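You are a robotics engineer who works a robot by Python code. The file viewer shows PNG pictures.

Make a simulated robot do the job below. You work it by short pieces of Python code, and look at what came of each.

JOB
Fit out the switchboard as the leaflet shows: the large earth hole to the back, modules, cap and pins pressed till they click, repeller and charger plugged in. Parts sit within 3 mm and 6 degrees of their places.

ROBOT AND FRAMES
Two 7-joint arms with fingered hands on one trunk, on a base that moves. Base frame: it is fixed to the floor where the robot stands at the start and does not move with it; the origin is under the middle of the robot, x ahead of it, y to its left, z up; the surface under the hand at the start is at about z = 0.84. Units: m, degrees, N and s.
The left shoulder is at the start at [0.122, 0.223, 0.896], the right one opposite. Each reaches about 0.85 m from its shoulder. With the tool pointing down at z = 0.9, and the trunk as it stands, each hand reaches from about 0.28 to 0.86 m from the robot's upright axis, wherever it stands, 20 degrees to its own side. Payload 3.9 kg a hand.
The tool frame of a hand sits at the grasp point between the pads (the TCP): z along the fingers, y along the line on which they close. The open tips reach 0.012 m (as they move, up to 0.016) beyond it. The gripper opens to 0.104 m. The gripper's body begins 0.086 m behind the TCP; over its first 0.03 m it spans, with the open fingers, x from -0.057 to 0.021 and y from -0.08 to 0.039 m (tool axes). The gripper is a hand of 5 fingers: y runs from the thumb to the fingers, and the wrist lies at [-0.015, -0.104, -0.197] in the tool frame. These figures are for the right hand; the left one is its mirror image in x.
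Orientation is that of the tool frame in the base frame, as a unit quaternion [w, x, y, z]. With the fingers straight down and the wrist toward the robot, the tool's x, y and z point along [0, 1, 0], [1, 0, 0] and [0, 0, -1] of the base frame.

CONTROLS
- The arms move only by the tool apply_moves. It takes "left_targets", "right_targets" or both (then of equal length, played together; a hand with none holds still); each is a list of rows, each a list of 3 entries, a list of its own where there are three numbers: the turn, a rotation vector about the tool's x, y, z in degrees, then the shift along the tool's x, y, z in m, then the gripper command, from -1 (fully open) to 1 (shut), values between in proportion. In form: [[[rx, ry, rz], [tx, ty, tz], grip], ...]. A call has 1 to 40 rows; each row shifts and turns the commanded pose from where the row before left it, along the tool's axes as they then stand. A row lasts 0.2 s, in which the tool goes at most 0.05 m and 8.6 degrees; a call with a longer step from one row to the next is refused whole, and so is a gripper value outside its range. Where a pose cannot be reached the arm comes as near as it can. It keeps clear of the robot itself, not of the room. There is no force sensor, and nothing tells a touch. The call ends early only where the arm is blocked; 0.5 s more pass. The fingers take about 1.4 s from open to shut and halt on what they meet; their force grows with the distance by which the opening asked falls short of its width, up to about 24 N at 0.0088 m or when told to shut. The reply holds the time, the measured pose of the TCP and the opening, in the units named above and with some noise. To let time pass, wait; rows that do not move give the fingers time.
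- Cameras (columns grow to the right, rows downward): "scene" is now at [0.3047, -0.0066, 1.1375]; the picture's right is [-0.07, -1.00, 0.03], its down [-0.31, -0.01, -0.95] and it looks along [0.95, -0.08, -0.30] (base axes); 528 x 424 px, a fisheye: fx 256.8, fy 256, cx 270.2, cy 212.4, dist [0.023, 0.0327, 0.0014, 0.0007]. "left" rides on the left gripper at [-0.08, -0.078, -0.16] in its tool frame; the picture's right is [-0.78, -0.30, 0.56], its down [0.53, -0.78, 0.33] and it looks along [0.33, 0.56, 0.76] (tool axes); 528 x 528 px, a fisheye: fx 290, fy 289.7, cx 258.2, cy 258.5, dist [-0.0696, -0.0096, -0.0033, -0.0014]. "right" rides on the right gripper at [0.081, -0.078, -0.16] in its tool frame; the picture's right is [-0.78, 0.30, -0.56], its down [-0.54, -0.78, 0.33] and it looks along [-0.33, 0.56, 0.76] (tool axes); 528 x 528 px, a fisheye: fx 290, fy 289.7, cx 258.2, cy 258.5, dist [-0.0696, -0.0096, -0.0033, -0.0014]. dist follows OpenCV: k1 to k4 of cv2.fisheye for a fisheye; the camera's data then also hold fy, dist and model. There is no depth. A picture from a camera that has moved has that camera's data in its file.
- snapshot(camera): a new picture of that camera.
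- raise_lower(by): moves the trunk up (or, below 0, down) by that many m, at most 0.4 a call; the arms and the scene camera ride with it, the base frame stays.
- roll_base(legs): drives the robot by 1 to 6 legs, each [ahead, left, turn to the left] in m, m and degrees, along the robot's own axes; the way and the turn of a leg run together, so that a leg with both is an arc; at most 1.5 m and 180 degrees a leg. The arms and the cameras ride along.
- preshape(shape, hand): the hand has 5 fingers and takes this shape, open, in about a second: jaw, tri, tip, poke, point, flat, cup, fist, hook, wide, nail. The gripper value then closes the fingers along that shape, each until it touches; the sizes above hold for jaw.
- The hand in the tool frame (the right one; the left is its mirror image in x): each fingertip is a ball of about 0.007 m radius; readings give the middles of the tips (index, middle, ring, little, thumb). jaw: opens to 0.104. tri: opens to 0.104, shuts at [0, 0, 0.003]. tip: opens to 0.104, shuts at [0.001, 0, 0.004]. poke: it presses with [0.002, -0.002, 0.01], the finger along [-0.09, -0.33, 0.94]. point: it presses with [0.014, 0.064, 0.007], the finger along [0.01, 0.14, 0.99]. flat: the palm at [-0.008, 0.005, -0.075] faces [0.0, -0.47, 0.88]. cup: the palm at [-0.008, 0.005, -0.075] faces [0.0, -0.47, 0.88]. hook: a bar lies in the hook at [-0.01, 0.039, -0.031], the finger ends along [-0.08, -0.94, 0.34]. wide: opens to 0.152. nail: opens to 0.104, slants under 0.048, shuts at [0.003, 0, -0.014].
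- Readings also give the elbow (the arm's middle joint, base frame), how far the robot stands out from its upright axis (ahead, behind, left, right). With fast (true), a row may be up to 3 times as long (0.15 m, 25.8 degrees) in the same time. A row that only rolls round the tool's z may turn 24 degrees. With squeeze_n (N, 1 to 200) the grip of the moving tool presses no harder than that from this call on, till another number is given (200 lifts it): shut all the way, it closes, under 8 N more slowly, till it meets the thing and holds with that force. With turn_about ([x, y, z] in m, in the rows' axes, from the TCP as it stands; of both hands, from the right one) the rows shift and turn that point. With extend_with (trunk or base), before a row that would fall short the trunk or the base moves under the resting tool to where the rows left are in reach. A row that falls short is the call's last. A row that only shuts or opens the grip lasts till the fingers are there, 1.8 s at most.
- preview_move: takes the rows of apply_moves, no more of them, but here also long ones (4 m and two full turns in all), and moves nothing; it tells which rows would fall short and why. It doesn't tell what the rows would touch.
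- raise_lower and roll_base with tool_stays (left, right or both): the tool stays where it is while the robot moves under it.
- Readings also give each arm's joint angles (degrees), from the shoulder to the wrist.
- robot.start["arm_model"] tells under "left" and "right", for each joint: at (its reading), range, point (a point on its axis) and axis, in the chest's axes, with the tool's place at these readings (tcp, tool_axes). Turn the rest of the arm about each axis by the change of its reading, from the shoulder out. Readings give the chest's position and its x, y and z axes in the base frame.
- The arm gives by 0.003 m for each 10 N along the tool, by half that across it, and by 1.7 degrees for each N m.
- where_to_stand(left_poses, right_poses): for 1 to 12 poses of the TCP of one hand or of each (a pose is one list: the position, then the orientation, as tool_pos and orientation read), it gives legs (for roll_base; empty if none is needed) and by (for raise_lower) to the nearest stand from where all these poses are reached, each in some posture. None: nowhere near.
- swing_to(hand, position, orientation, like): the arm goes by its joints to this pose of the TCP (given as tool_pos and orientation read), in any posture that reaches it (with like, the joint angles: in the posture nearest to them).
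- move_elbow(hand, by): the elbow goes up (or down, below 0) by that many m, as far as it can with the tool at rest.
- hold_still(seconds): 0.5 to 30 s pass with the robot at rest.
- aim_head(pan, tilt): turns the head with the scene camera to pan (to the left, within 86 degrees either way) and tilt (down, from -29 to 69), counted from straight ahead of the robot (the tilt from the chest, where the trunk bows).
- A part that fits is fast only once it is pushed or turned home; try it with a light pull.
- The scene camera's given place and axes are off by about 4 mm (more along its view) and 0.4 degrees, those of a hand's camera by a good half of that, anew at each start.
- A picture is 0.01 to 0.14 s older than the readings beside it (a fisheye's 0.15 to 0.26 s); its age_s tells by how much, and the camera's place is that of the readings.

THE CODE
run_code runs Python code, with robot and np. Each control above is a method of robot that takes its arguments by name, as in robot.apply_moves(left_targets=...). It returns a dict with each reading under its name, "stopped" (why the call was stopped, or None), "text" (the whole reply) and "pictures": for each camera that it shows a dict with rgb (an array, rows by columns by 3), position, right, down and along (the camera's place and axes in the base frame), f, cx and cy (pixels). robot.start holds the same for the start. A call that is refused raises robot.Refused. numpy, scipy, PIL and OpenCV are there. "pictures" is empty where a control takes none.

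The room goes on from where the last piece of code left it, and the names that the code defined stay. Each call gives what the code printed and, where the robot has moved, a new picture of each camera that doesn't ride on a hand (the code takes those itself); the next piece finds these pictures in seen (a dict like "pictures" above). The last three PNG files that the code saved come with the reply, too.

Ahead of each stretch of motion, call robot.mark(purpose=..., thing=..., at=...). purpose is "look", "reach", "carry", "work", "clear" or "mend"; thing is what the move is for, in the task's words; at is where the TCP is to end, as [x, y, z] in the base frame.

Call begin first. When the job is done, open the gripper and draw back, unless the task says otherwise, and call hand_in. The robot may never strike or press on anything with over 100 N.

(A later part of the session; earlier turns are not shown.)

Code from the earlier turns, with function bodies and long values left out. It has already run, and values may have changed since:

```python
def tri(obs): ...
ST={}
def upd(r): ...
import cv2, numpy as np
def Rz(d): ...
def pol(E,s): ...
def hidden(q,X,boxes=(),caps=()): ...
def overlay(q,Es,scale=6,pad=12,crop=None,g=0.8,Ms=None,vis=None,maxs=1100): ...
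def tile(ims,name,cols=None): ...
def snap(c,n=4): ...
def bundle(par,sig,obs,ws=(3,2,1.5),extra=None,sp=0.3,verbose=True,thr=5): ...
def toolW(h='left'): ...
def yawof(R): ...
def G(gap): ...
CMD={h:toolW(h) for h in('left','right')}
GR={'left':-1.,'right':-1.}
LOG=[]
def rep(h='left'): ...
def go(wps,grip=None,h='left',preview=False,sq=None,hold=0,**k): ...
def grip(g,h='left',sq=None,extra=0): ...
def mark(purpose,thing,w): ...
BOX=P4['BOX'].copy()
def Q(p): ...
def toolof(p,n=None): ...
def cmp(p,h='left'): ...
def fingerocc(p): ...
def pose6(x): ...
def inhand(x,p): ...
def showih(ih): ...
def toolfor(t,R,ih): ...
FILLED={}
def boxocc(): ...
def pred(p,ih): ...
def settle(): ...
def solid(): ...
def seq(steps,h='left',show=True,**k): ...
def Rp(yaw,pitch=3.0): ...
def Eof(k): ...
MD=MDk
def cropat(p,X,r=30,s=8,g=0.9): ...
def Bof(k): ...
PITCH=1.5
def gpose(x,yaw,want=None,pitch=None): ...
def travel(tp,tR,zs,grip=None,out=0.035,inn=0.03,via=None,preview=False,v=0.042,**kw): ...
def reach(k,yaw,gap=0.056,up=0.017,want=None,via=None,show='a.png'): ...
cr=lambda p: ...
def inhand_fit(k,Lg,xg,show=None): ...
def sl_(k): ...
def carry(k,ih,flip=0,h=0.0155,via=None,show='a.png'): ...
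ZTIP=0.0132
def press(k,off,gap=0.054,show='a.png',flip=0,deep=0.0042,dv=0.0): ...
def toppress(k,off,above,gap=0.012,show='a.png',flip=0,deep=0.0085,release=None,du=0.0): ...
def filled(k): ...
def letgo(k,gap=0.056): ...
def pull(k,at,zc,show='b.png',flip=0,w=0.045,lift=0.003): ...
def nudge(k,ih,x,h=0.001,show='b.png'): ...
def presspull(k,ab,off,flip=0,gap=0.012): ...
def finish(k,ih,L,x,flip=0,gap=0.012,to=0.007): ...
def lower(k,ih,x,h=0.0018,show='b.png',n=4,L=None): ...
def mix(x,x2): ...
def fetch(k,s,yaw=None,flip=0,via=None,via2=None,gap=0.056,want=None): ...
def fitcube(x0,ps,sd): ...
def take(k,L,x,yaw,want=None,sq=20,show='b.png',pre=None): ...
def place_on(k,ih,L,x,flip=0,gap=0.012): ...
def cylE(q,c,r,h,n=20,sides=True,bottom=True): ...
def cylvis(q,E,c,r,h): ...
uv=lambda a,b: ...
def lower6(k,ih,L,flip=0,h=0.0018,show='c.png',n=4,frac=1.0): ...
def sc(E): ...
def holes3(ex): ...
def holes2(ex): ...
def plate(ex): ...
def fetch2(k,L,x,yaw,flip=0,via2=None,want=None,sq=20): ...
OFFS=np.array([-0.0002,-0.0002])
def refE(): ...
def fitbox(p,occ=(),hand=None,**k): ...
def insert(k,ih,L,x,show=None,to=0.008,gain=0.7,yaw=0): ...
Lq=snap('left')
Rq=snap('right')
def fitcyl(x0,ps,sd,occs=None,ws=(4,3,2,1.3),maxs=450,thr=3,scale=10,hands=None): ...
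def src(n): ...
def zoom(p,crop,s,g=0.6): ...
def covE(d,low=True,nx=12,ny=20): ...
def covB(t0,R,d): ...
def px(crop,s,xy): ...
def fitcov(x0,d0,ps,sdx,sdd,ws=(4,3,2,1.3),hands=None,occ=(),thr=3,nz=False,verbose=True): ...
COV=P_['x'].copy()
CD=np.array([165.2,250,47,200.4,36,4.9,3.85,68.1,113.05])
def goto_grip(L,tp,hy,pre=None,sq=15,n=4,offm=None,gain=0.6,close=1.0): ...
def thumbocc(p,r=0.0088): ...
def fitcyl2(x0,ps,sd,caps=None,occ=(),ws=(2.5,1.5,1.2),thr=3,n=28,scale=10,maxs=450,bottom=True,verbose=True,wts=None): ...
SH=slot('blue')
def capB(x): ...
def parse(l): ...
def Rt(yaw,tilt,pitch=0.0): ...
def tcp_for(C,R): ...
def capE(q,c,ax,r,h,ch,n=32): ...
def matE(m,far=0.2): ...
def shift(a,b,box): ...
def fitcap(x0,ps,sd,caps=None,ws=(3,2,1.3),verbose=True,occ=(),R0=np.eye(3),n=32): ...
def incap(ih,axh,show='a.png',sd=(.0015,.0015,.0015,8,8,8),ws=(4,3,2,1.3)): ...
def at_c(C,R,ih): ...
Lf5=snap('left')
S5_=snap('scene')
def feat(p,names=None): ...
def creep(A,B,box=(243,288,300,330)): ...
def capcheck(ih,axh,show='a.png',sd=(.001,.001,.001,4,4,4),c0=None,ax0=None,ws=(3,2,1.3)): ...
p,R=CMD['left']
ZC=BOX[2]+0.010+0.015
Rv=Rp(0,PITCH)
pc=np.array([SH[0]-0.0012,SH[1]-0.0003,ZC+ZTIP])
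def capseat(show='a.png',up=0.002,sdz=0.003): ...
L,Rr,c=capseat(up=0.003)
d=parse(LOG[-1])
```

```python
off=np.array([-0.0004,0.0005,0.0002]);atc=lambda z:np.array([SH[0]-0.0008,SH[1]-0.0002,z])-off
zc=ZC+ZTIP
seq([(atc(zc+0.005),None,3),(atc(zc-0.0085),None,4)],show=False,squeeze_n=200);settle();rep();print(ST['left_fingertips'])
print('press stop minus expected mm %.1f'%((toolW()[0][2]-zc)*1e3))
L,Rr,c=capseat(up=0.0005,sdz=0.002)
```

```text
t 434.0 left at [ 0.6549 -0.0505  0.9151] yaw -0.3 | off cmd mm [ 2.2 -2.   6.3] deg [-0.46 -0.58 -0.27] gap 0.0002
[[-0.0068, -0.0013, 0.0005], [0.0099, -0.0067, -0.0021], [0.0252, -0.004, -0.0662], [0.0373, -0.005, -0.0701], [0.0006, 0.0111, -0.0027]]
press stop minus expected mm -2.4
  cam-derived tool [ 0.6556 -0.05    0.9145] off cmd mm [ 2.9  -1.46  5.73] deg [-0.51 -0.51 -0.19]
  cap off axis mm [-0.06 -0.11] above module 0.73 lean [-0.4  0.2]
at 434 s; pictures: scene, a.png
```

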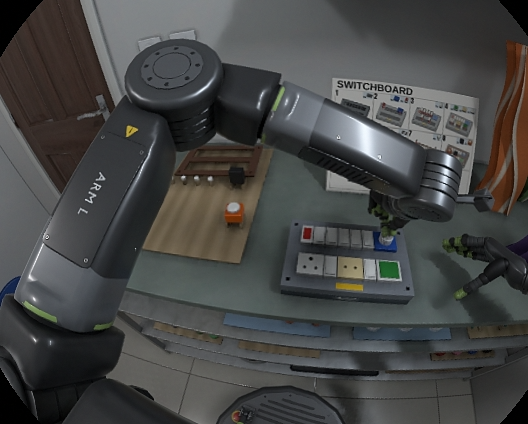

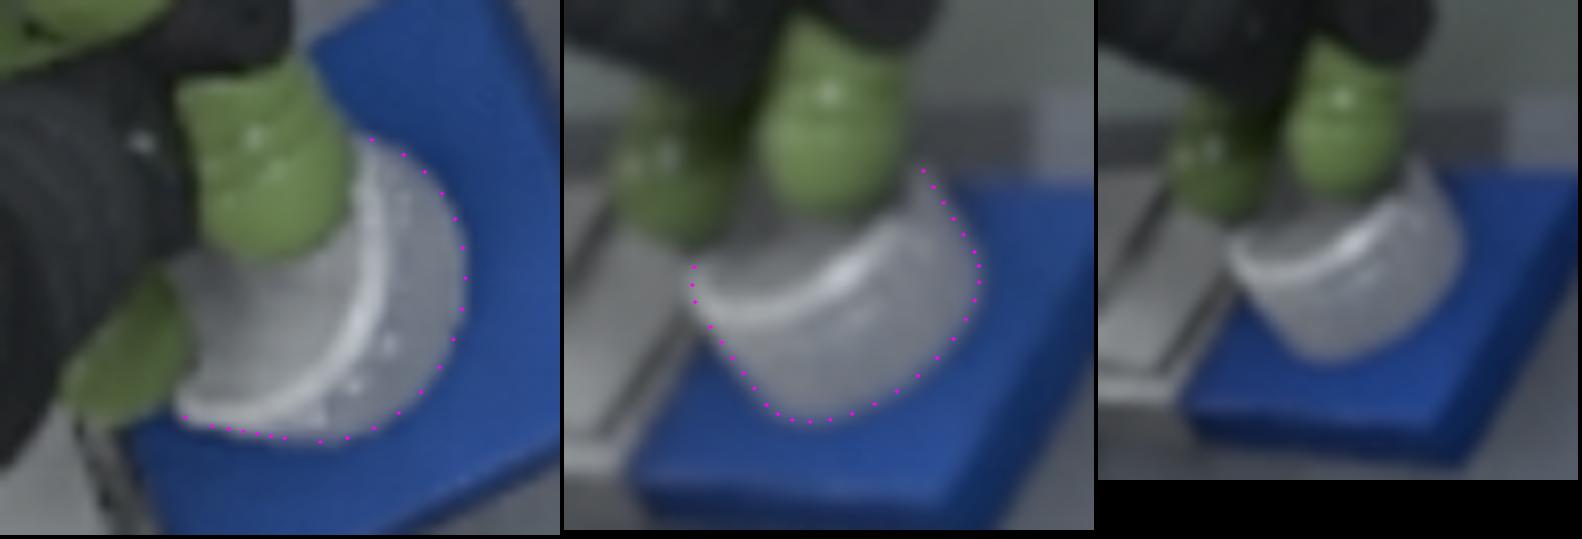

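```python
seq([(atc(zc+0.006),None,3),(None,G(0.040),1)],show=False);rep();print(ST['left_fingertips'])
T=np.array(ST['left_fingertips']);assert T[0,1]>0.022 and T[1,1]>0.022 and T[4,1]<-0.024
L,Rr,c1=capseat(up=0.0005,sdz=0.002,show='b.png')
z0=BOX[2]+0.010+ZTIP
seq([(atc(z0+0.0003),None,4)],show=False)
grip(G(0.018),sq=4)
seq([(atc(z0+0.0033),None,2)],show=False);settle();rep();print(ST['left_fingertips'])
L,Rr,c2=capseat(up=0.001,sdz=0.002)
```

```text
t 435.8 left at [ 0.6542 -0.047   0.9227] yaw -0.2 | off cmd mm [ 1.4  1.5 -0.6] deg [ 0.05 -0.1  -0.19] gap 0.0407
[[-0.0082, 0.0268, 0.0031], [0.0079, 0.0267, 0.0042], [0.0245, -0.0073, -0.0554], [0.0367, -0.0078, -0.061], [-0.0006, -0.0277, 0.0034]]
  cam-derived tool [ 0.6548 -0.0475  0.9226] off cmd mm [ 2.07  1.08 -0.66] deg [ 0.11 -0.16 -0.19]
  cap off axis mm [-0.11 -0.17] above module 1.08 lean [-0.9 -1.3]
t 442.3 left at [ 0.6546 -0.0452  0.9012] yaw -0.2 | off cmd mm [ 1.9  3.3 -1.4] deg [ 0.07 -0.26 -0.19] gap 0.0298
t 443.9 left at [ 0.6529 -0.0476  0.9037] yaw -0.3 | off cmd mm [ 0.1  1.  -1.9] deg [ 0.12 -0.01 -0.28] gap 0.0266
[[-0.0077, 0.0191, 0.0037], [0.009, 0.0183, 0.0038], [0.0251, -0.0044, -0.0622], [0.0362, -0.007, -0.0679], [0.0006, -0.0205, 0.0026]]
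  cam-derived tool [ 0.6538 -0.0473  0.904 ] off cmd mm [ 1.03  1.2  -1.57] deg [ 0.09 -0.12 -0.24]
  cap off axis mm [-0.06 -0.19] above module 0.84 lean [-0.9 -1.1]
at 444 s; pictures: scene, b.png, a.png
```

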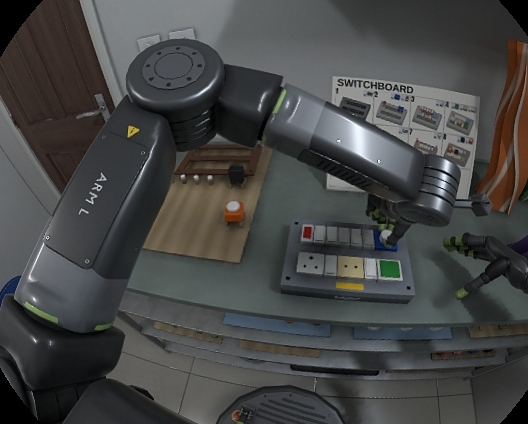

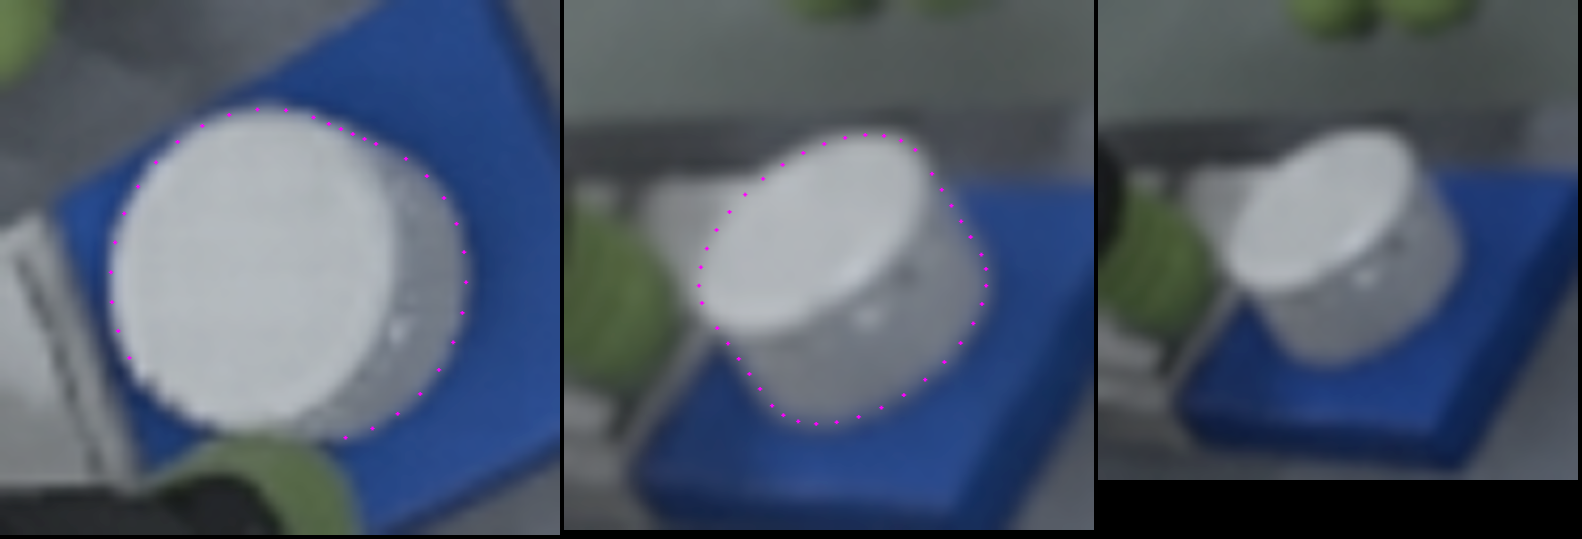

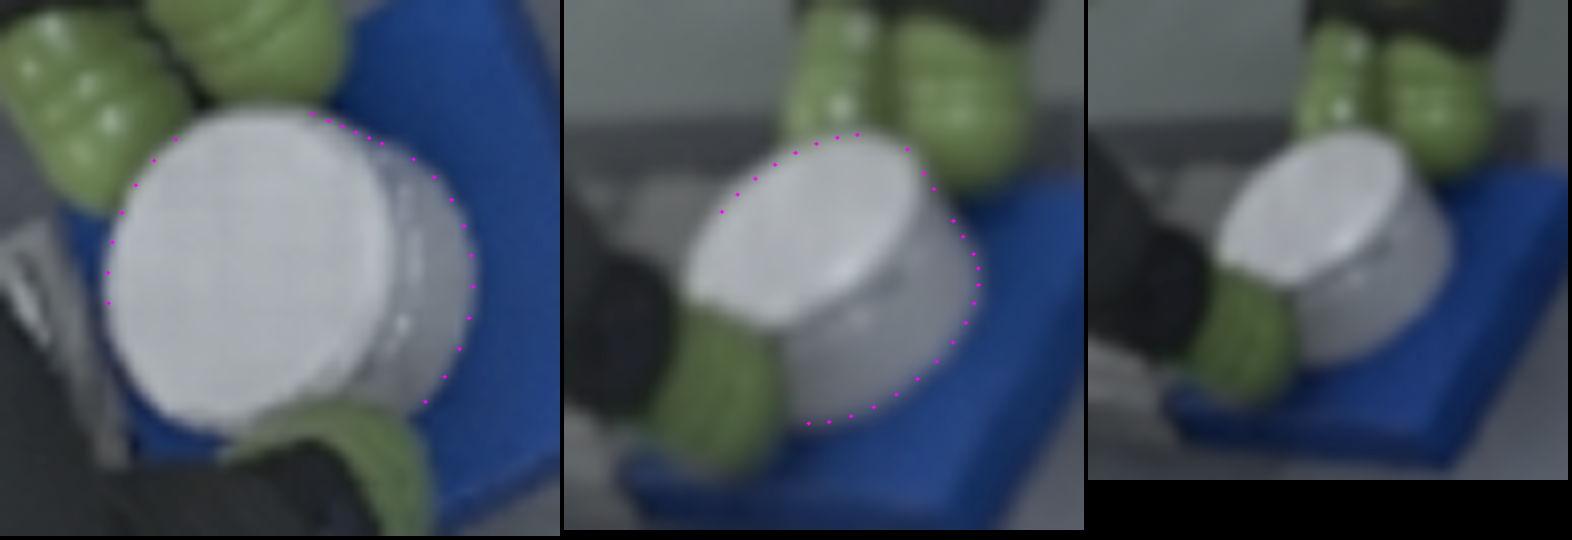

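```python
def ballE(q,c,r,d,n=24,lim=0.05):
    v=q['position']-c;D=np.linalg.norm(v);v/=D;e1=np.cross(v,[0.3,0.1,1]);e1/=np.linalg.norm(e1);e2=np.cross(v,e1)
    a=(np.arange(n)+0.5)/n*2*np.pi;rad=np.cos(a)[:,None]*e1+np.sin(a)[:,None]*e2;tg=-np.sin(a)[:,None]*e1+np.cos(a)[:,None]*e2
    X=c+v*r*r/D+rad*r*np.sqrt(1-(r/D)**2);return pol(np.c_[X,tg],0),(rad@d)>lim
def fitball(j,L,ps,occ=(),caps=(),r0=0.008,dz=0.001):
    a,R=toolof(L);T=np.array(L['st']['left_fingertips']);d=R@np.array([0,-0.3 if j<4 else 0.55,1]);d/=np.linalg.norm(d);obs=[]
    for p in ps:
        q=Q(p);ef=lambda P_,q=q:ballE(q,a+R@P_['x'][:3],P_['x'][3],d,lim=-0.05)
        obs.append(((lambda P_,q=q:q),(lambda P_,ef=ef:ef(P_)[0]),(lambda P_,q,E,ef=ef:ef(P_)[1]&~hidden(q,E[:,:3],list(occ),list(caps))),0.5))
    P_,SD,Ms,rs=bundle({'x':[*(T[j]+[0,0,dz]),r0]},{'x':[.002,.002,.002,.001]},obs,ws=(3.5,2.5,1.5,1.2),thr=2,verbose=False)
    print(j,'read',T[j]*1e3,'fit',(P_['x']*1e3).round(1),(SD['x']*1e3).round(1),[len(r) for r in rs])
    return [overlay(o[0](P_),o[1](P_),vis=[o[2](P_,o[0](P_),o[1](P_))],scale=9,maxs=300,pad=6) for o in obs]
ims=[]
oc=capB(c2+[0,0,0.0075])
for j in (0,4): ims+=fitball(j,L,[L,Rr],occ=oc)
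fitbox(Lq,(),Lq,verbose=False);fitbox(Rq,(),Lq,verbose=False)
for j in (0,4): ims+=fitball(j,Lq,[Lq,Rq],occ=boxocc())
tile(ims,'a.png',4)
```

```text
0 read [-7.7 19.1  3.7] fit [-7.4 18.4  2.4  7.6] [0.4 0.5 0.8 0.3] [8, 7]
4 read [  0.6 -20.5   2.6] fit [  1.1 -20.6   3.    8.8] [0.4 0.4 0.6 0.3] [8, 8]
0 read [-8.9 27.4  3.8] fit [-9.  28.2  4.1  7. ] [0.5 0.7 1.  0.3] [8, 5]
4 read [ -0.4 -28.9   1.3] fit [  0.1 -29.3   3.    8.2] [0.6 0.3 0.9 0.3] [13, 8]
at 444 s; pictures: a.png
```

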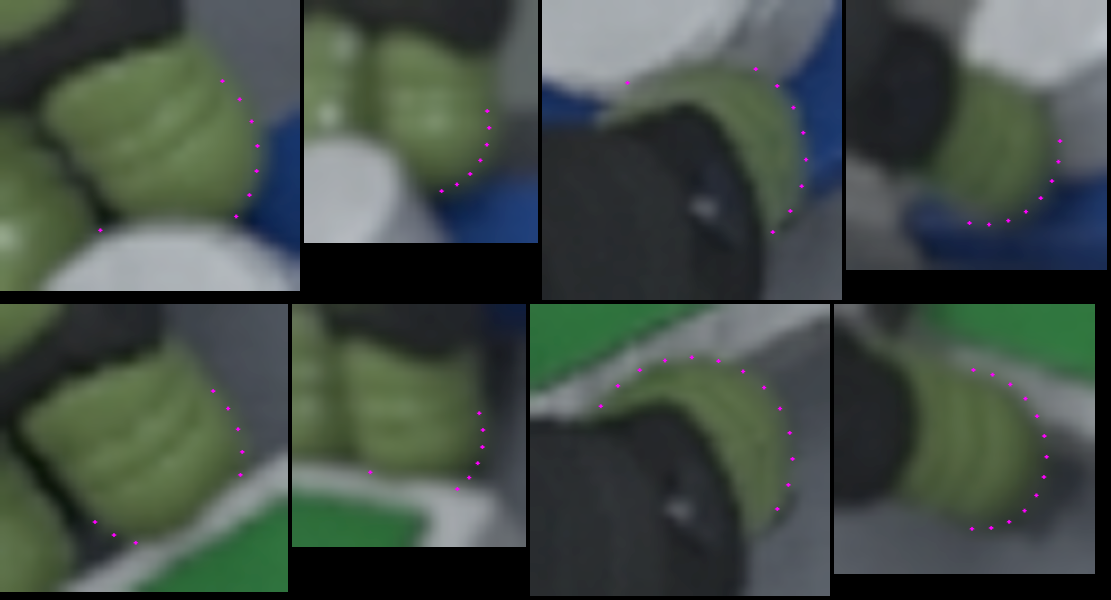

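```python
FILLED['cap']=capB(np.array([SH[0],SH[1],BOX[2]+0.0258]))
COV1=COV.copy();COV1[:2]+=[0.0138,-0.001];COV1[3]-=0.3
WCV=np.array([0.0004,0.0,0.0003])
tp,tR=gpose(COV1,COV1[3],WCV)
print('leaflet left edge',tri([(Q(Lf5),np.array([(1560-904)/1.6,270/1.6])),(Q(S5_),np.array([327.,191]))]))
travel(tp+[0,0,0.02],tR,0.945,grip=G(0.046),preview=True)
mark('clear','cap',CMD['left'][0]+[0,0,0.03]);grip(G(0.042),sq=200)
mark('reach','cover',tp);travel(tp+[0,0,0.02],tR,0.945,grip=G(0.046));settle()
Lv0=snap('left');cmp(Lv0)
P_,ims=fitcov(COV1,CD,[Lv0],(.003,.003,.0005,1,.01,.01),[1e-4]*9,hands=[Lv0],ws=(5,3,2,1.3))
tile(ims+[zoom(Lv0,(0,0,528,528),1.7,0.8)],'a.png');print(ST['left_joint angles'])
```

```text
leaflet left edge (array([0.8443, 0.0757, 0.8486]), [array([0.1, 0.6]), array([-0. , -0.4])])
every row is in reach
left fingertips at the last pose, as now bent (base frame): [[1.032, 0.126, 0.88], [1.035, 0.143, 0.881], [1.018, 0.163, 0.947], [1.018, 0.174, 0.953], [0.996, 0.142, 0.882]]
t 445.7 left at [ 0.6531 -0.0472  0.9047] yaw -0.3 | off cmd mm [ 0.3  1.3 -0.9] deg [ 0.12 -0.01 -0.28] gap 0.0424
t 449.9 left at [0.9425 0.4053 0.8873] yaw 2.6 | off cmd mm [2.1 1.  3. ] deg [ 0.09 -0.1  -0.32] gap 0.0444
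  cam-derived tool [0.9416 0.4041 0.8876] off cmd mm [ 1.24 -0.19  3.36] deg [ 0.21  0.09 -0.29]
n/med: [(158, 0.11)]
x [ 0.9404  0.4038  0.8643  2.6681 -0.      0.0003] [0.0001 0.0001 0.0001 0.0371 0.01   0.01  ] 
d [165.2  250.    47.   200.4   36.     4.9    3.85  68.1  113.05] [0. 0. 0. 0. 0. 0. 0. 0. 0.]
[107.9, 41.2, -112.8, 49.2, 92.7, -49.9, 23.4]
at 450 s; pictures: scene, a.png
```

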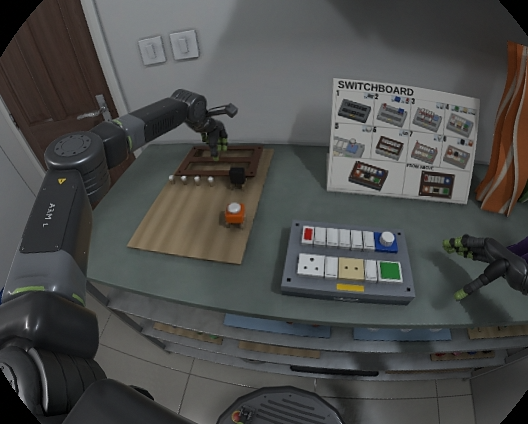

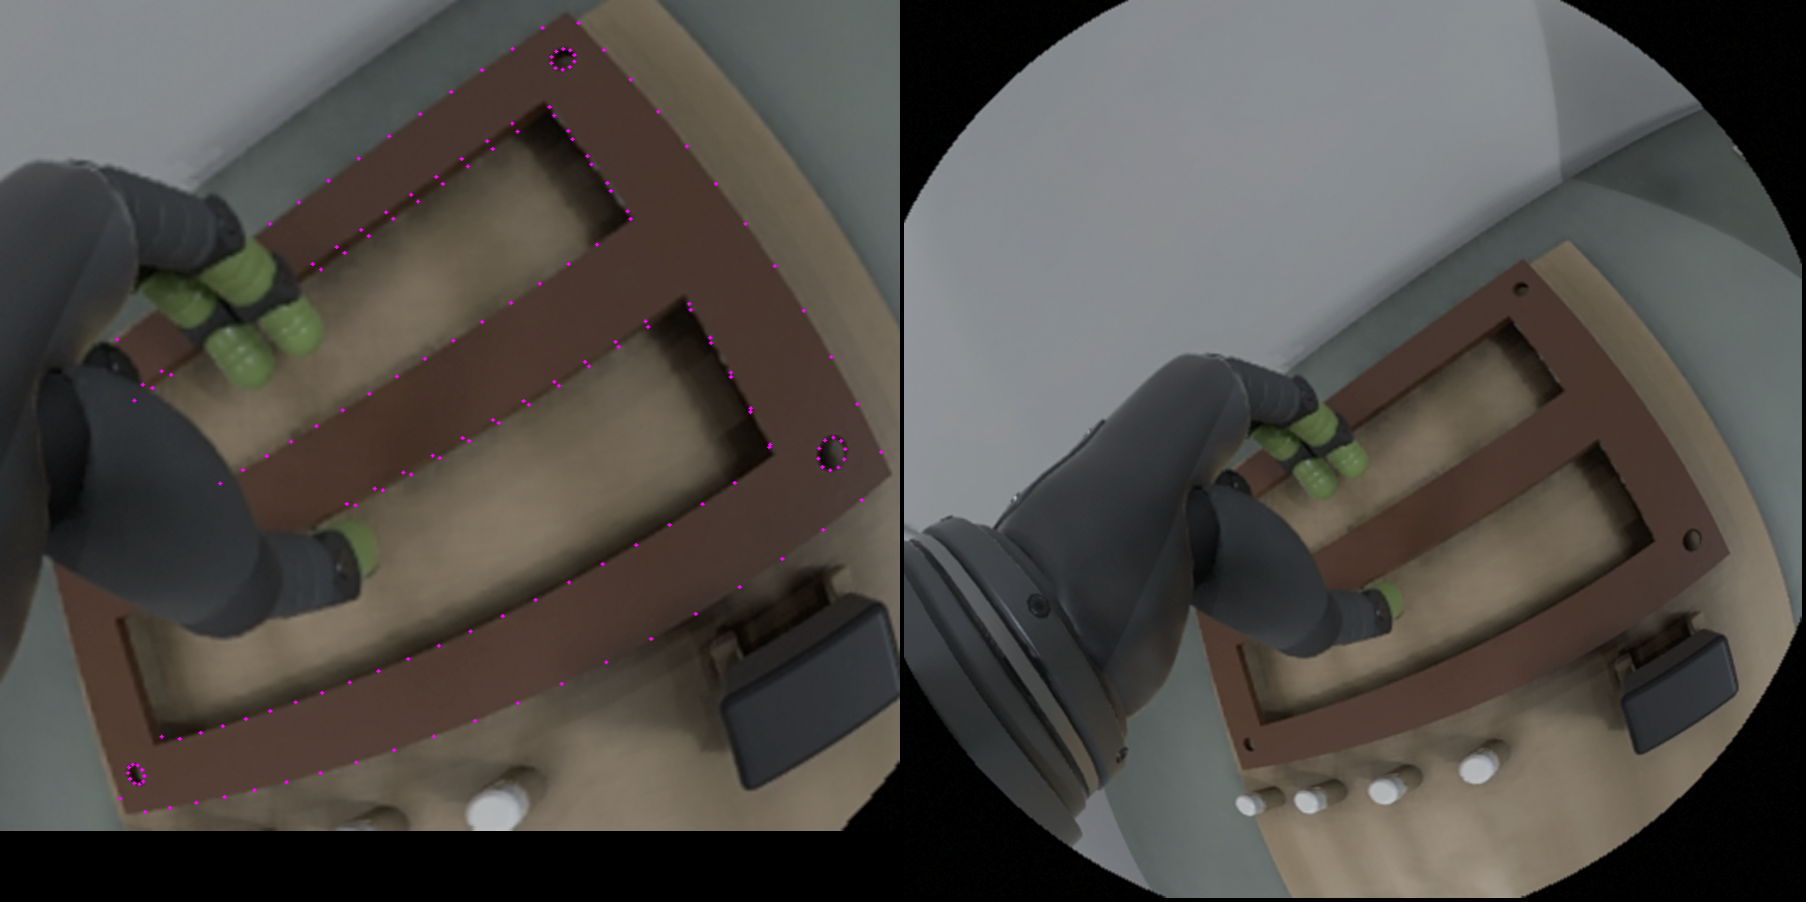

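```python
xc=P_['x'].copy();tp,tR=gpose(xc,xc[3],WCV)
a,Ra=toolof(Lv0);p,R=CMD['left'];off=a-p;exp=off*[0.5,0.5,0.55]+np.array([0.0002,0,0.0])
R1=Rz(xc[3]-yawof(Ra))@R
seq([(tp-exp,G(0.036),4,R1)],show=False);settle();rep()
def covhand(L,x0,sd=(.002,.002,.001,1,1,1),show='a.png',ws=(4,2.5,1.5,1.2)):
    P_,ims=fitcov(x0,CD,[L],sd,[1e-4]*9,hands=[L],ws=ws,verbose=False);x=P_['x'];print('  cover',x.round(4));ih=inhand(x,L);showih(ih)
    if show: tile(ims+[zoom(L,(200,230,340,380),5,0.8)],show)
    return x,ih
Lv1=snap('left');cmp(Lv1);xc1,ih=covhand(Lv1,xc,sd=(.002,.002,.001,1,.1,.1));print(ST['left_fingertips'])
```

```text
t 452.1 left at [0.9397 0.4047 0.8641] yaw 2.6 | off cmd mm [0.2 1.1 1.3] deg [ 0.16 -0.01 -0.37] gap 0.0348
  cam-derived tool [0.9392 0.4034 0.8635] off cmd mm [-0.42 -0.1   0.73] deg [ 0.2   0.01 -0.28]
  cover [ 0.9394  0.4043  0.8633  2.755  -0.0094 -0.0023]
  in hand mm [0.86 0.28 0.2 ] rot deg [-1.5  -0.22 -0.07]
[[-0.0091, 0.0249, 0.004], [0.0092, 0.0254, 0.0034], [0.0248, -0.0065, -0.0547], [0.0359, -0.008, -0.0611], [0.0009, -0.0258, 0.0034]]
at 452 s; pictures: scene, a.png
```

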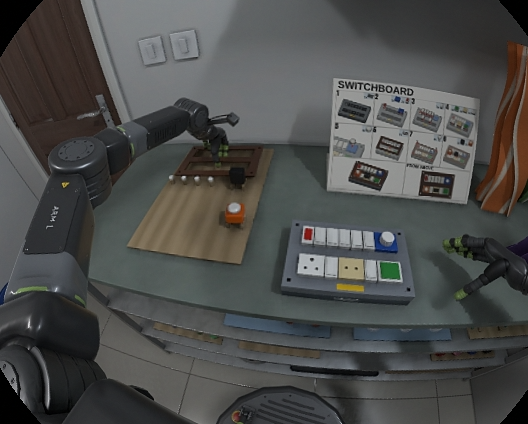

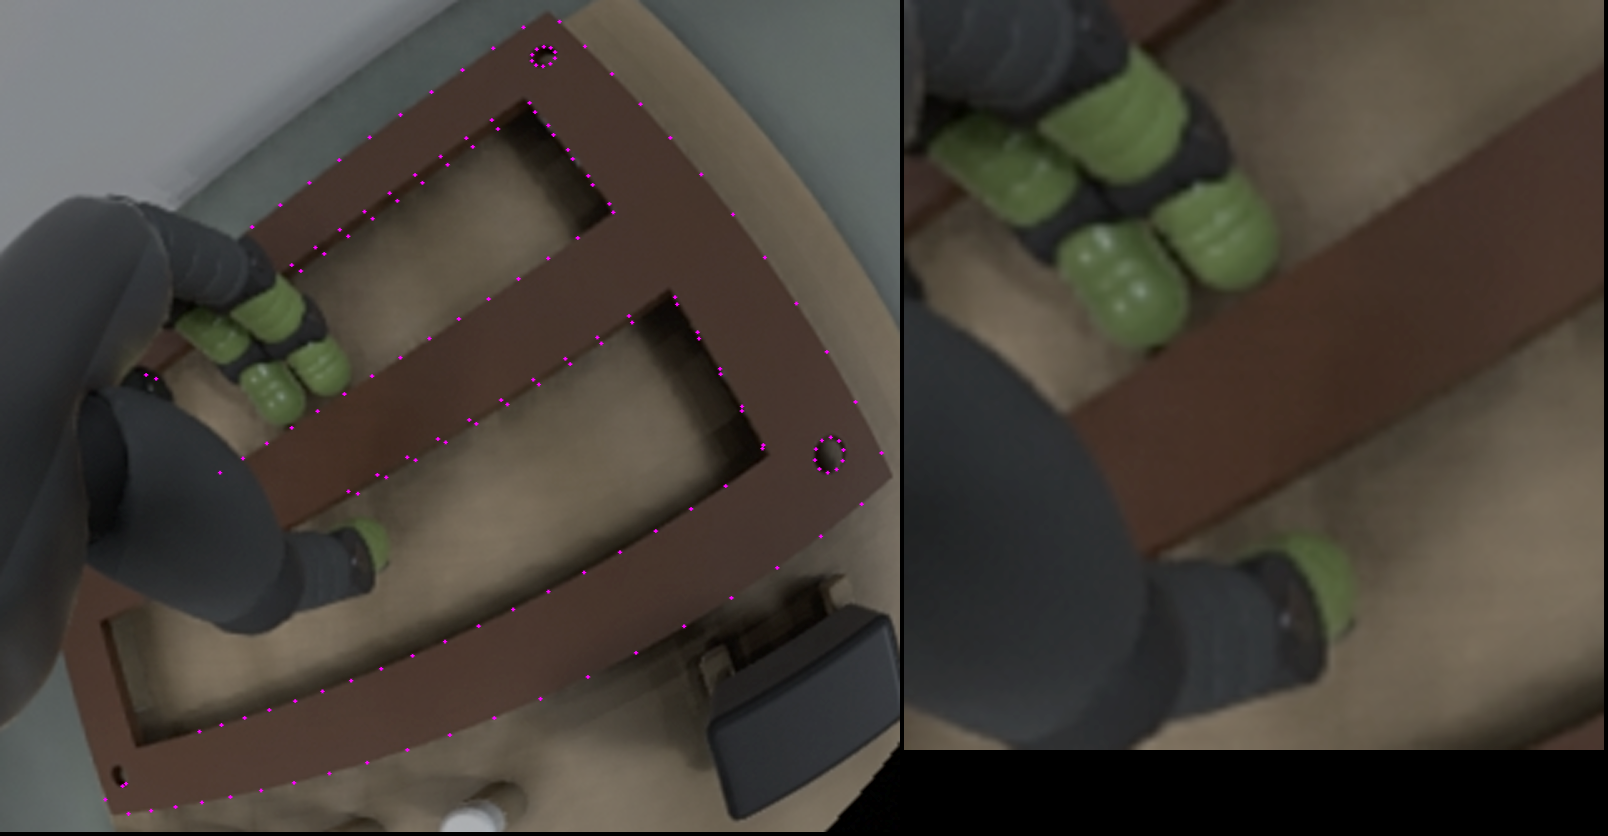

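```python
grip(1.0,sq=7)
p,R=CMD['left'];mark('carry','cover',BOX[:3]+[0,0,0.026]);seq([(p+[0,0,0.012],None,3)],show=False);settle();rep()
Lv2=snap('left');xc2,ih=covhand(Lv2,pred(Lv2,ih),sd=(.002,.002,.002,2,3,3),ws=(6,4,2.5,1.5,1.2));print(ST['left_fingertips'])
settle();Lv3=snap('left');xc3,ih=covhand(Lv3,pred(Lv3,ih),sd=(.002,.002,.002,2,3,3),show=None)
```

```text
t 453.2 left at [0.9397 0.4045 0.864 ] yaw 2.6 | off cmd mm [0.1 1.  1.2] deg [ 0.16 -0.01 -0.37] gap 0.0221
t 454.9 left at [0.9425 0.4042 0.8758] yaw 2.6 | off cmd mm [2.9 0.6 1. ] deg [ 0.16 -0.01 -0.37] gap 0.0214
  cover [ 0.9426  0.4045  0.8753  3.4525 -0.8445  0.5471]
  in hand mm [0.87 0.78 0.3 ] rot deg [-1.   -1.08 -0.84]
[[-0.009, 0.019, 0.0043], [0.0088, 0.0178, 0.0035], [0.0247, -0.0045, -0.0652], [0.0366, -0.0064, -0.0695], [-0.0002, -0.0171, 0.0024]]
  cover [ 0.9425  0.4047  0.8752  3.4449 -0.8525  0.5662]
  in hand mm [0.88 0.78 0.28] rot deg [-0.99 -1.09 -0.83]
at 455 s; pictures: scene, a.png
```

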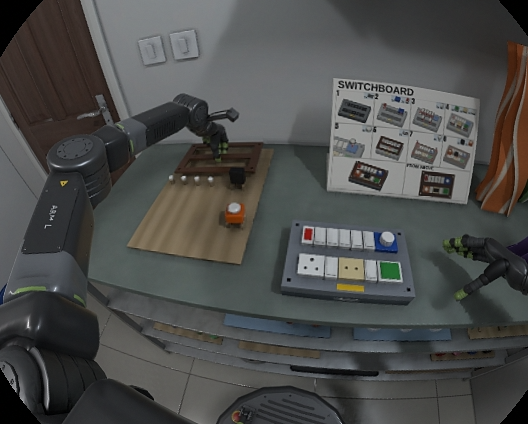

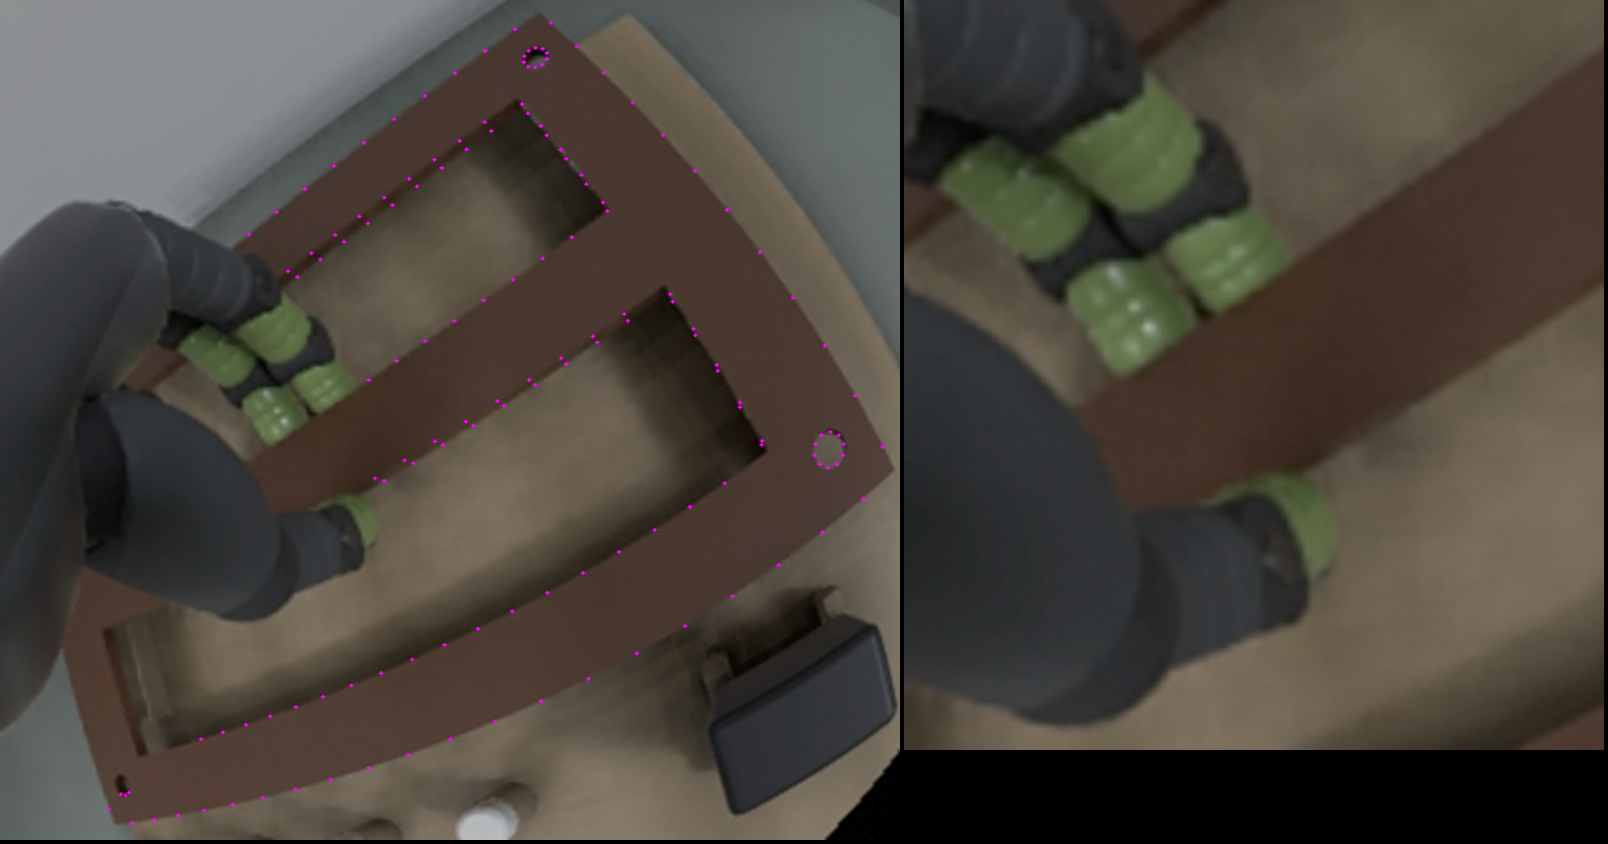

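```python
ihv=ih
tp,tR=toolfor(BOX[:3]+[0,0,0.036],Rz(BOX[3]),ihv);p,R=CMD['left']
wps=[(np.array([p[0],p[1],0.938]),R),(np.array([0.75,0.32,0.945]),Rz(-1)@R),(tp+[0.004,0.006,0.026],tR),(tp,tR)]
t=go(wps,preview=True,v=0.032,rnd=0.022);assert t.startswith('every row'),t
go(wps,v=0.032,rnd=0.022);settle()
def covcheck(ih,x0=None,show='a.png',sd=(.001,.001,.001,1,1,1),ws=(3.5,2.5,1.5,1.2),both=True):
    L=snap('left');Rr=snap('right');x=pred(L,ih) if x0 is None else x0;oc=covB(*pose6(x),CD)
    oc=[(c_,R_,h_+0.0008) for c_,R_,h_ in oc]
    fitbox(L,oc,L,verbose=True);fitbox(Rr,oc,L,verbose=True);cmp(L)
    def say(t,x): print('  %s: err mm'%t,np.round((x[:2]-BOX[:2])*1e3,2),'underside above box %.1f'%((x[2]-0.0049-BOX[2])*1e3),'yaw %.2f'%(x[3]-BOX[3]),'tilt',x[4:].round(2))
    if x0 is None: x=pred(L,ih);say('from hand',x)
    out=[]
    for ps in ([L],[Rr],[L,Rr]):
        P_,ims=fitcov(x,CD,ps,sd,[1e-4]*9,hands=[L]*len(ps),ws=ws,verbose=False,occ=boxocc()+solid());say('+'.join(q['cam'] for q in ps),P_['x']);out.append(P_['x'])
    tile(ims,show);return L,Rr,out
L,Rr,xs=covcheck(ihv)
```

```text
t 460.6 left at [0.6202 0.0232 0.9155] yaw -0.8 | off cmd mm [ 3.8 -3.1 -0.1] deg [-0.09  0.12  0.08] gap 0.0213
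  box in left n [-0.91  0.34  1.81 -0.03 -0.04  0.  ] pts 95 med 0.17
  box in right n [-0.45 -0.08  0.18  0.03 -0.01  0.  ] pts 120 med 0.17
  cam-derived tool [0.6202 0.0245 0.915 ] off cmd mm [ 3.85 -1.82 -0.56] deg [-0.11  0.13 -0.1 ]
  from hand: err mm [ 3.85 -1.82] underside above box 30.5 yaw -0.10 tilt [-0.11  0.13]
  left: err mm [ 3.84 -1.9 ] underside above box 30.2 yaw -0.06 tilt [0.3  0.54]
  right: err mm [ 4.03 -1.87] underside above box 30.2 yaw 0.16 tilt [0.27 0.46]
  left+right: err mm [ 3.85 -1.93] underside above box 30.2 yaw -0.02 tilt [0.29 0.43]
at 461 s; pictures: scene, a.png
```

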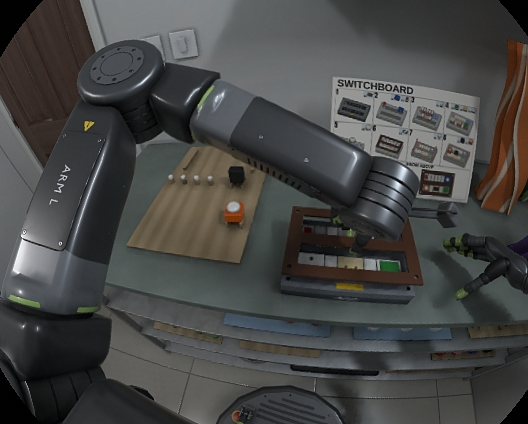

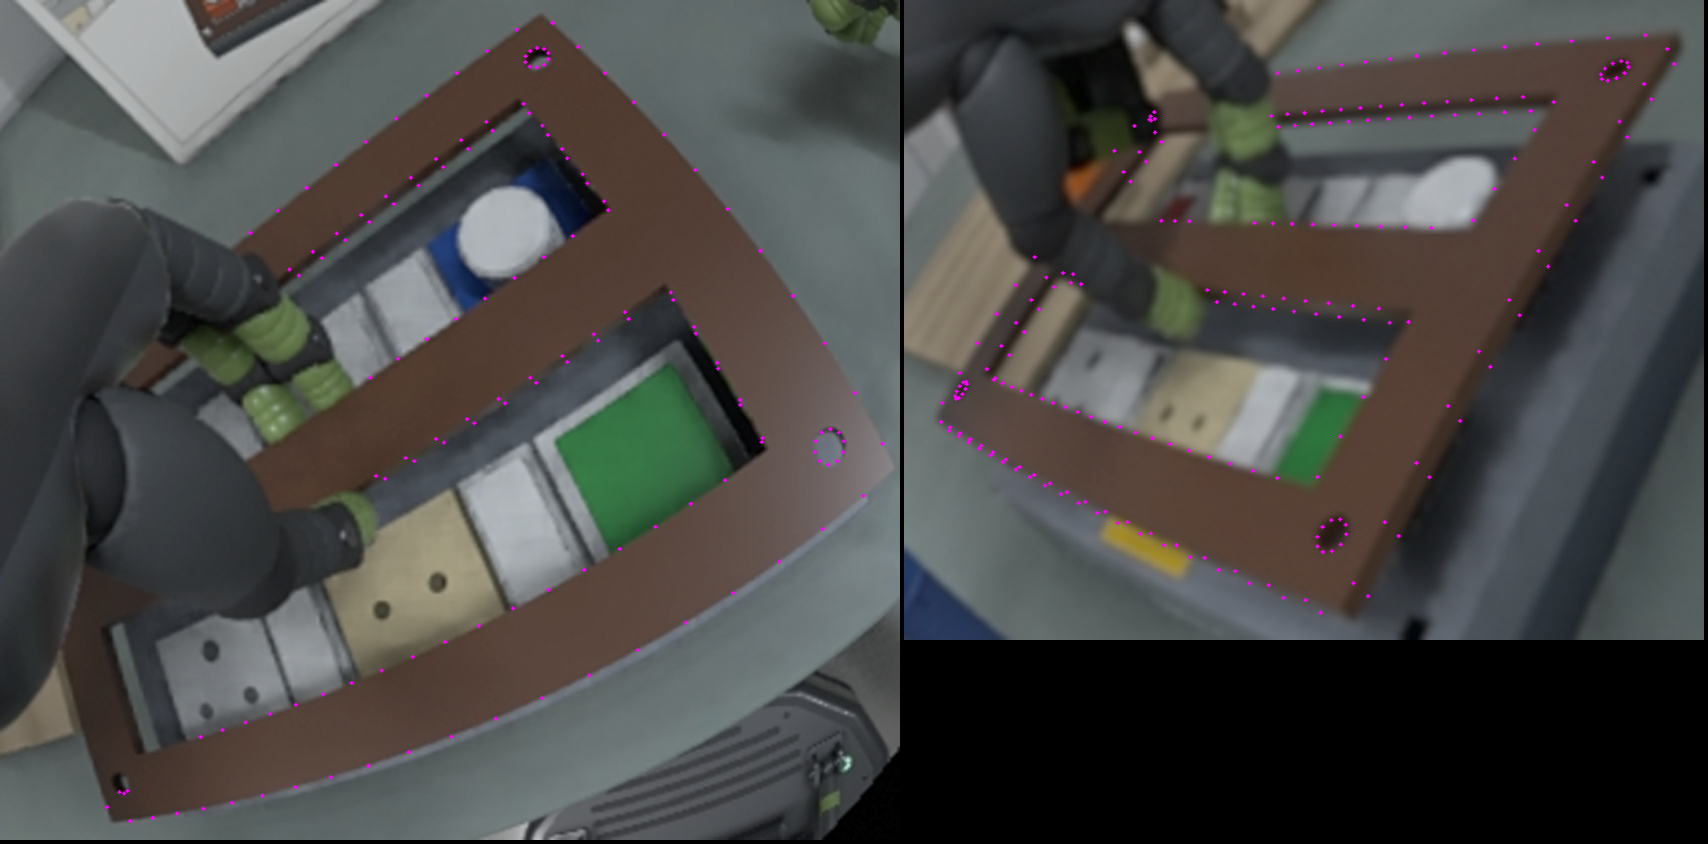

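```python
print(MD)
x=xs[2];ihv=inhand(x,L);a,Ra=toolof(L);p,R=CMD['left']
tp,tR=toolfor(BOX[:3]+[0,0,0.0049+0.0228],Rz(BOX[3]),ihv);d=tp-a;d[:2]-=0.62*(OFFS-(a-p)[:2]);print(d*1e3)
seq([(p+d,None,4,tR@Ra.T@R)],show=False);settle()
L,Rr,xs=covcheck(ihv,sd=(.0007,.0007,.0007,.5,.5,.5))
```

```text
{'fl': np.float64(45.03122113073016), 'fw': np.float64(23.385200869817755), 'fh': np.float64(9.083088252145323), 'bl': np.float64(36.05080184718381), 'bw': np.float64(19.592000509808695), 'bh': np.float64(16.20476380005401), 'ih': np.float64(1.260694556310402), 'il': np.float64(29.873136336652067), 'iw': np.float64(15.550398806343114)}
[-1.337   0.9276 -7.4279]
  box in left n [ 0.09 -0.55  1.33  0.05 -0.01 -0.01] pts 56 med 0.16
  box in right n [-0.29  0.08 -0.03  0.01 -0.    0.02] pts 112 med 0.27
  cam-derived tool [0.6172 0.0278 0.9073] off cmd mm [ 2.23  0.62 -0.84] deg [ 0.34  0.12 -0.03]
  from hand: err mm [0.88 1.44] underside above box 22.5 yaw 0.07 tilt [ 0.45 -0.01]
  left: err mm [0.64 1.64] underside above box 22.2 yaw -1.21 tilt [-1.6  -0.28]
  right: err mm [0.97 0.95] underside above box 21.6 yaw -0.55 tilt [-0.66 -0.91]
  left+right: err mm [0.69 1.66] underside above box 21.8 yaw -1.20 tilt [-1.91 -0.29]
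at 463 s; pictures: scene, a.png
```

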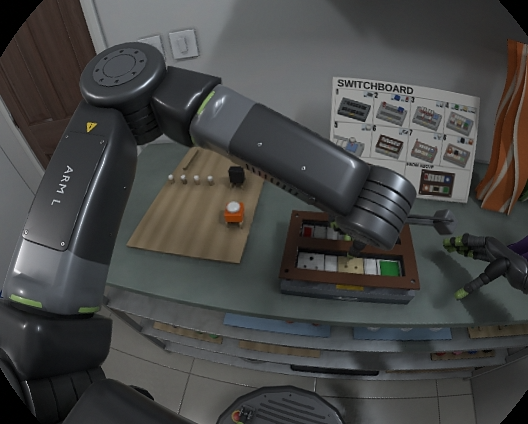

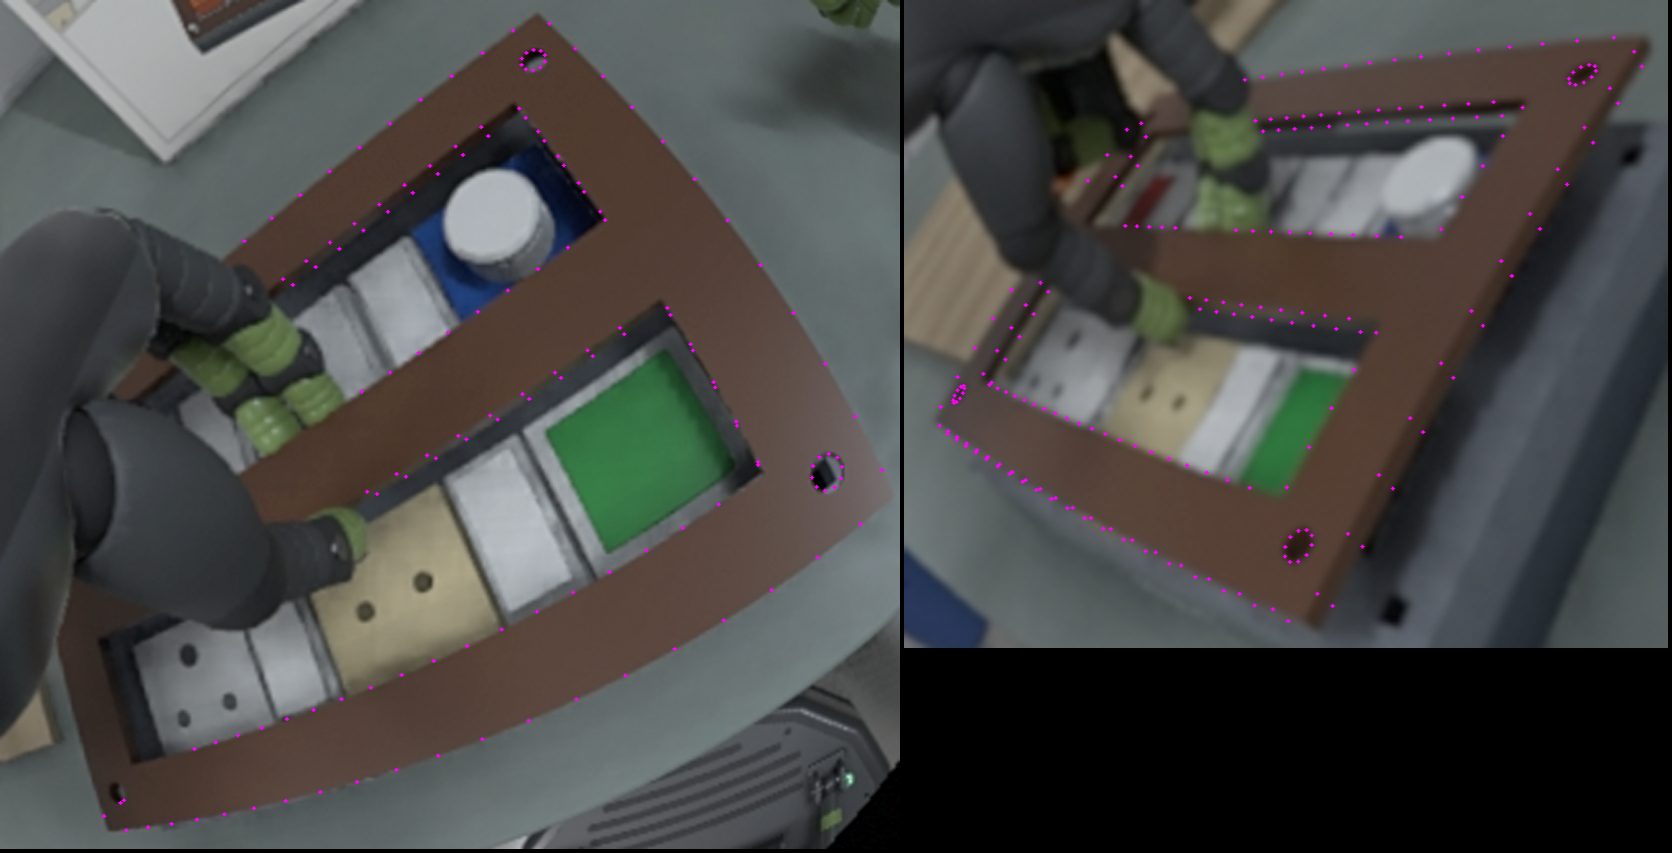

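```python
print(ST['left_fingertips'],ST['left_finger_gap']);print(parse(LOG[-2])['left_fingertips'])
settle();print(ST['left_fingertips'],ST['left_finger_gap'])
L,Rr,xs=covcheck(ihv,x0=xs[2],sd=(.001,.001,.001,2,2,2),ws=(4,2.5,1.5,1.2));showih(inhand(xs[2],L));showih(ihv)
tile([zoom(Rr,(80,210,200,300),9,0.8),zoom(L,(200,230,340,380),5,0.8)],'b.png')
```

```text
[[-0.0082, 0.0182, 0.0043], [0.0086, 0.0186, 0.0047], [0.0254, -0.0046, -0.0648], [0.0366, -0.0064, -0.0695], [0.0017, -0.0183, 0.0031]] 0.0186
[[-0.0079, 0.0188, 0.004], [0.0088, 0.0178, 0.0035], [0.0254, -0.0046, -0.0648], [0.0366, -0.0064, -0.0695], [-0.0002, -0.0171, 0.0024]]
[[-0.0082, 0.0182, 0.0043], [0.0086, 0.0186, 0.0047], [0.0254, -0.0046, -0.0648], [0.0366, -0.0064, -0.0695], [0.0017, -0.0183, 0.0031]] 0.0186
  box in left n [ 0.07 -0.56  1.38  0.05 -0.01  0.01] pts 59 med 0.17
  box in right n [-0.04  0.05 -0.26  0.   -0.    0.04] pts 114 med 0.30
  cam-derived tool [0.6173 0.0278 0.9073] off cmd mm [ 2.28  0.63 -0.87] deg [ 0.34  0.13 -0.05]
  left: err mm [0.71 1.75] underside above box 21.9 yaw -1.29 tilt [-1.83 -0.17]
  right: err mm [0.78 1.31] underside above box 21.8 yaw -1.21 tilt [-1.83 -0.26]
  left+right: err mm [0.78 1.63] underside above box 21.7 yaw -1.22 tilt [-1.76 -0.3 ]
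  in hand mm [0.94 0.62 1.4 ] rot deg [-1.04 -2.88  0.38]
  in hand mm [0.77 0.78 0.59] rot deg [-0.69 -0.69 -0.9 ]
at 464 s; pictures: scene, a.png, b.png
```

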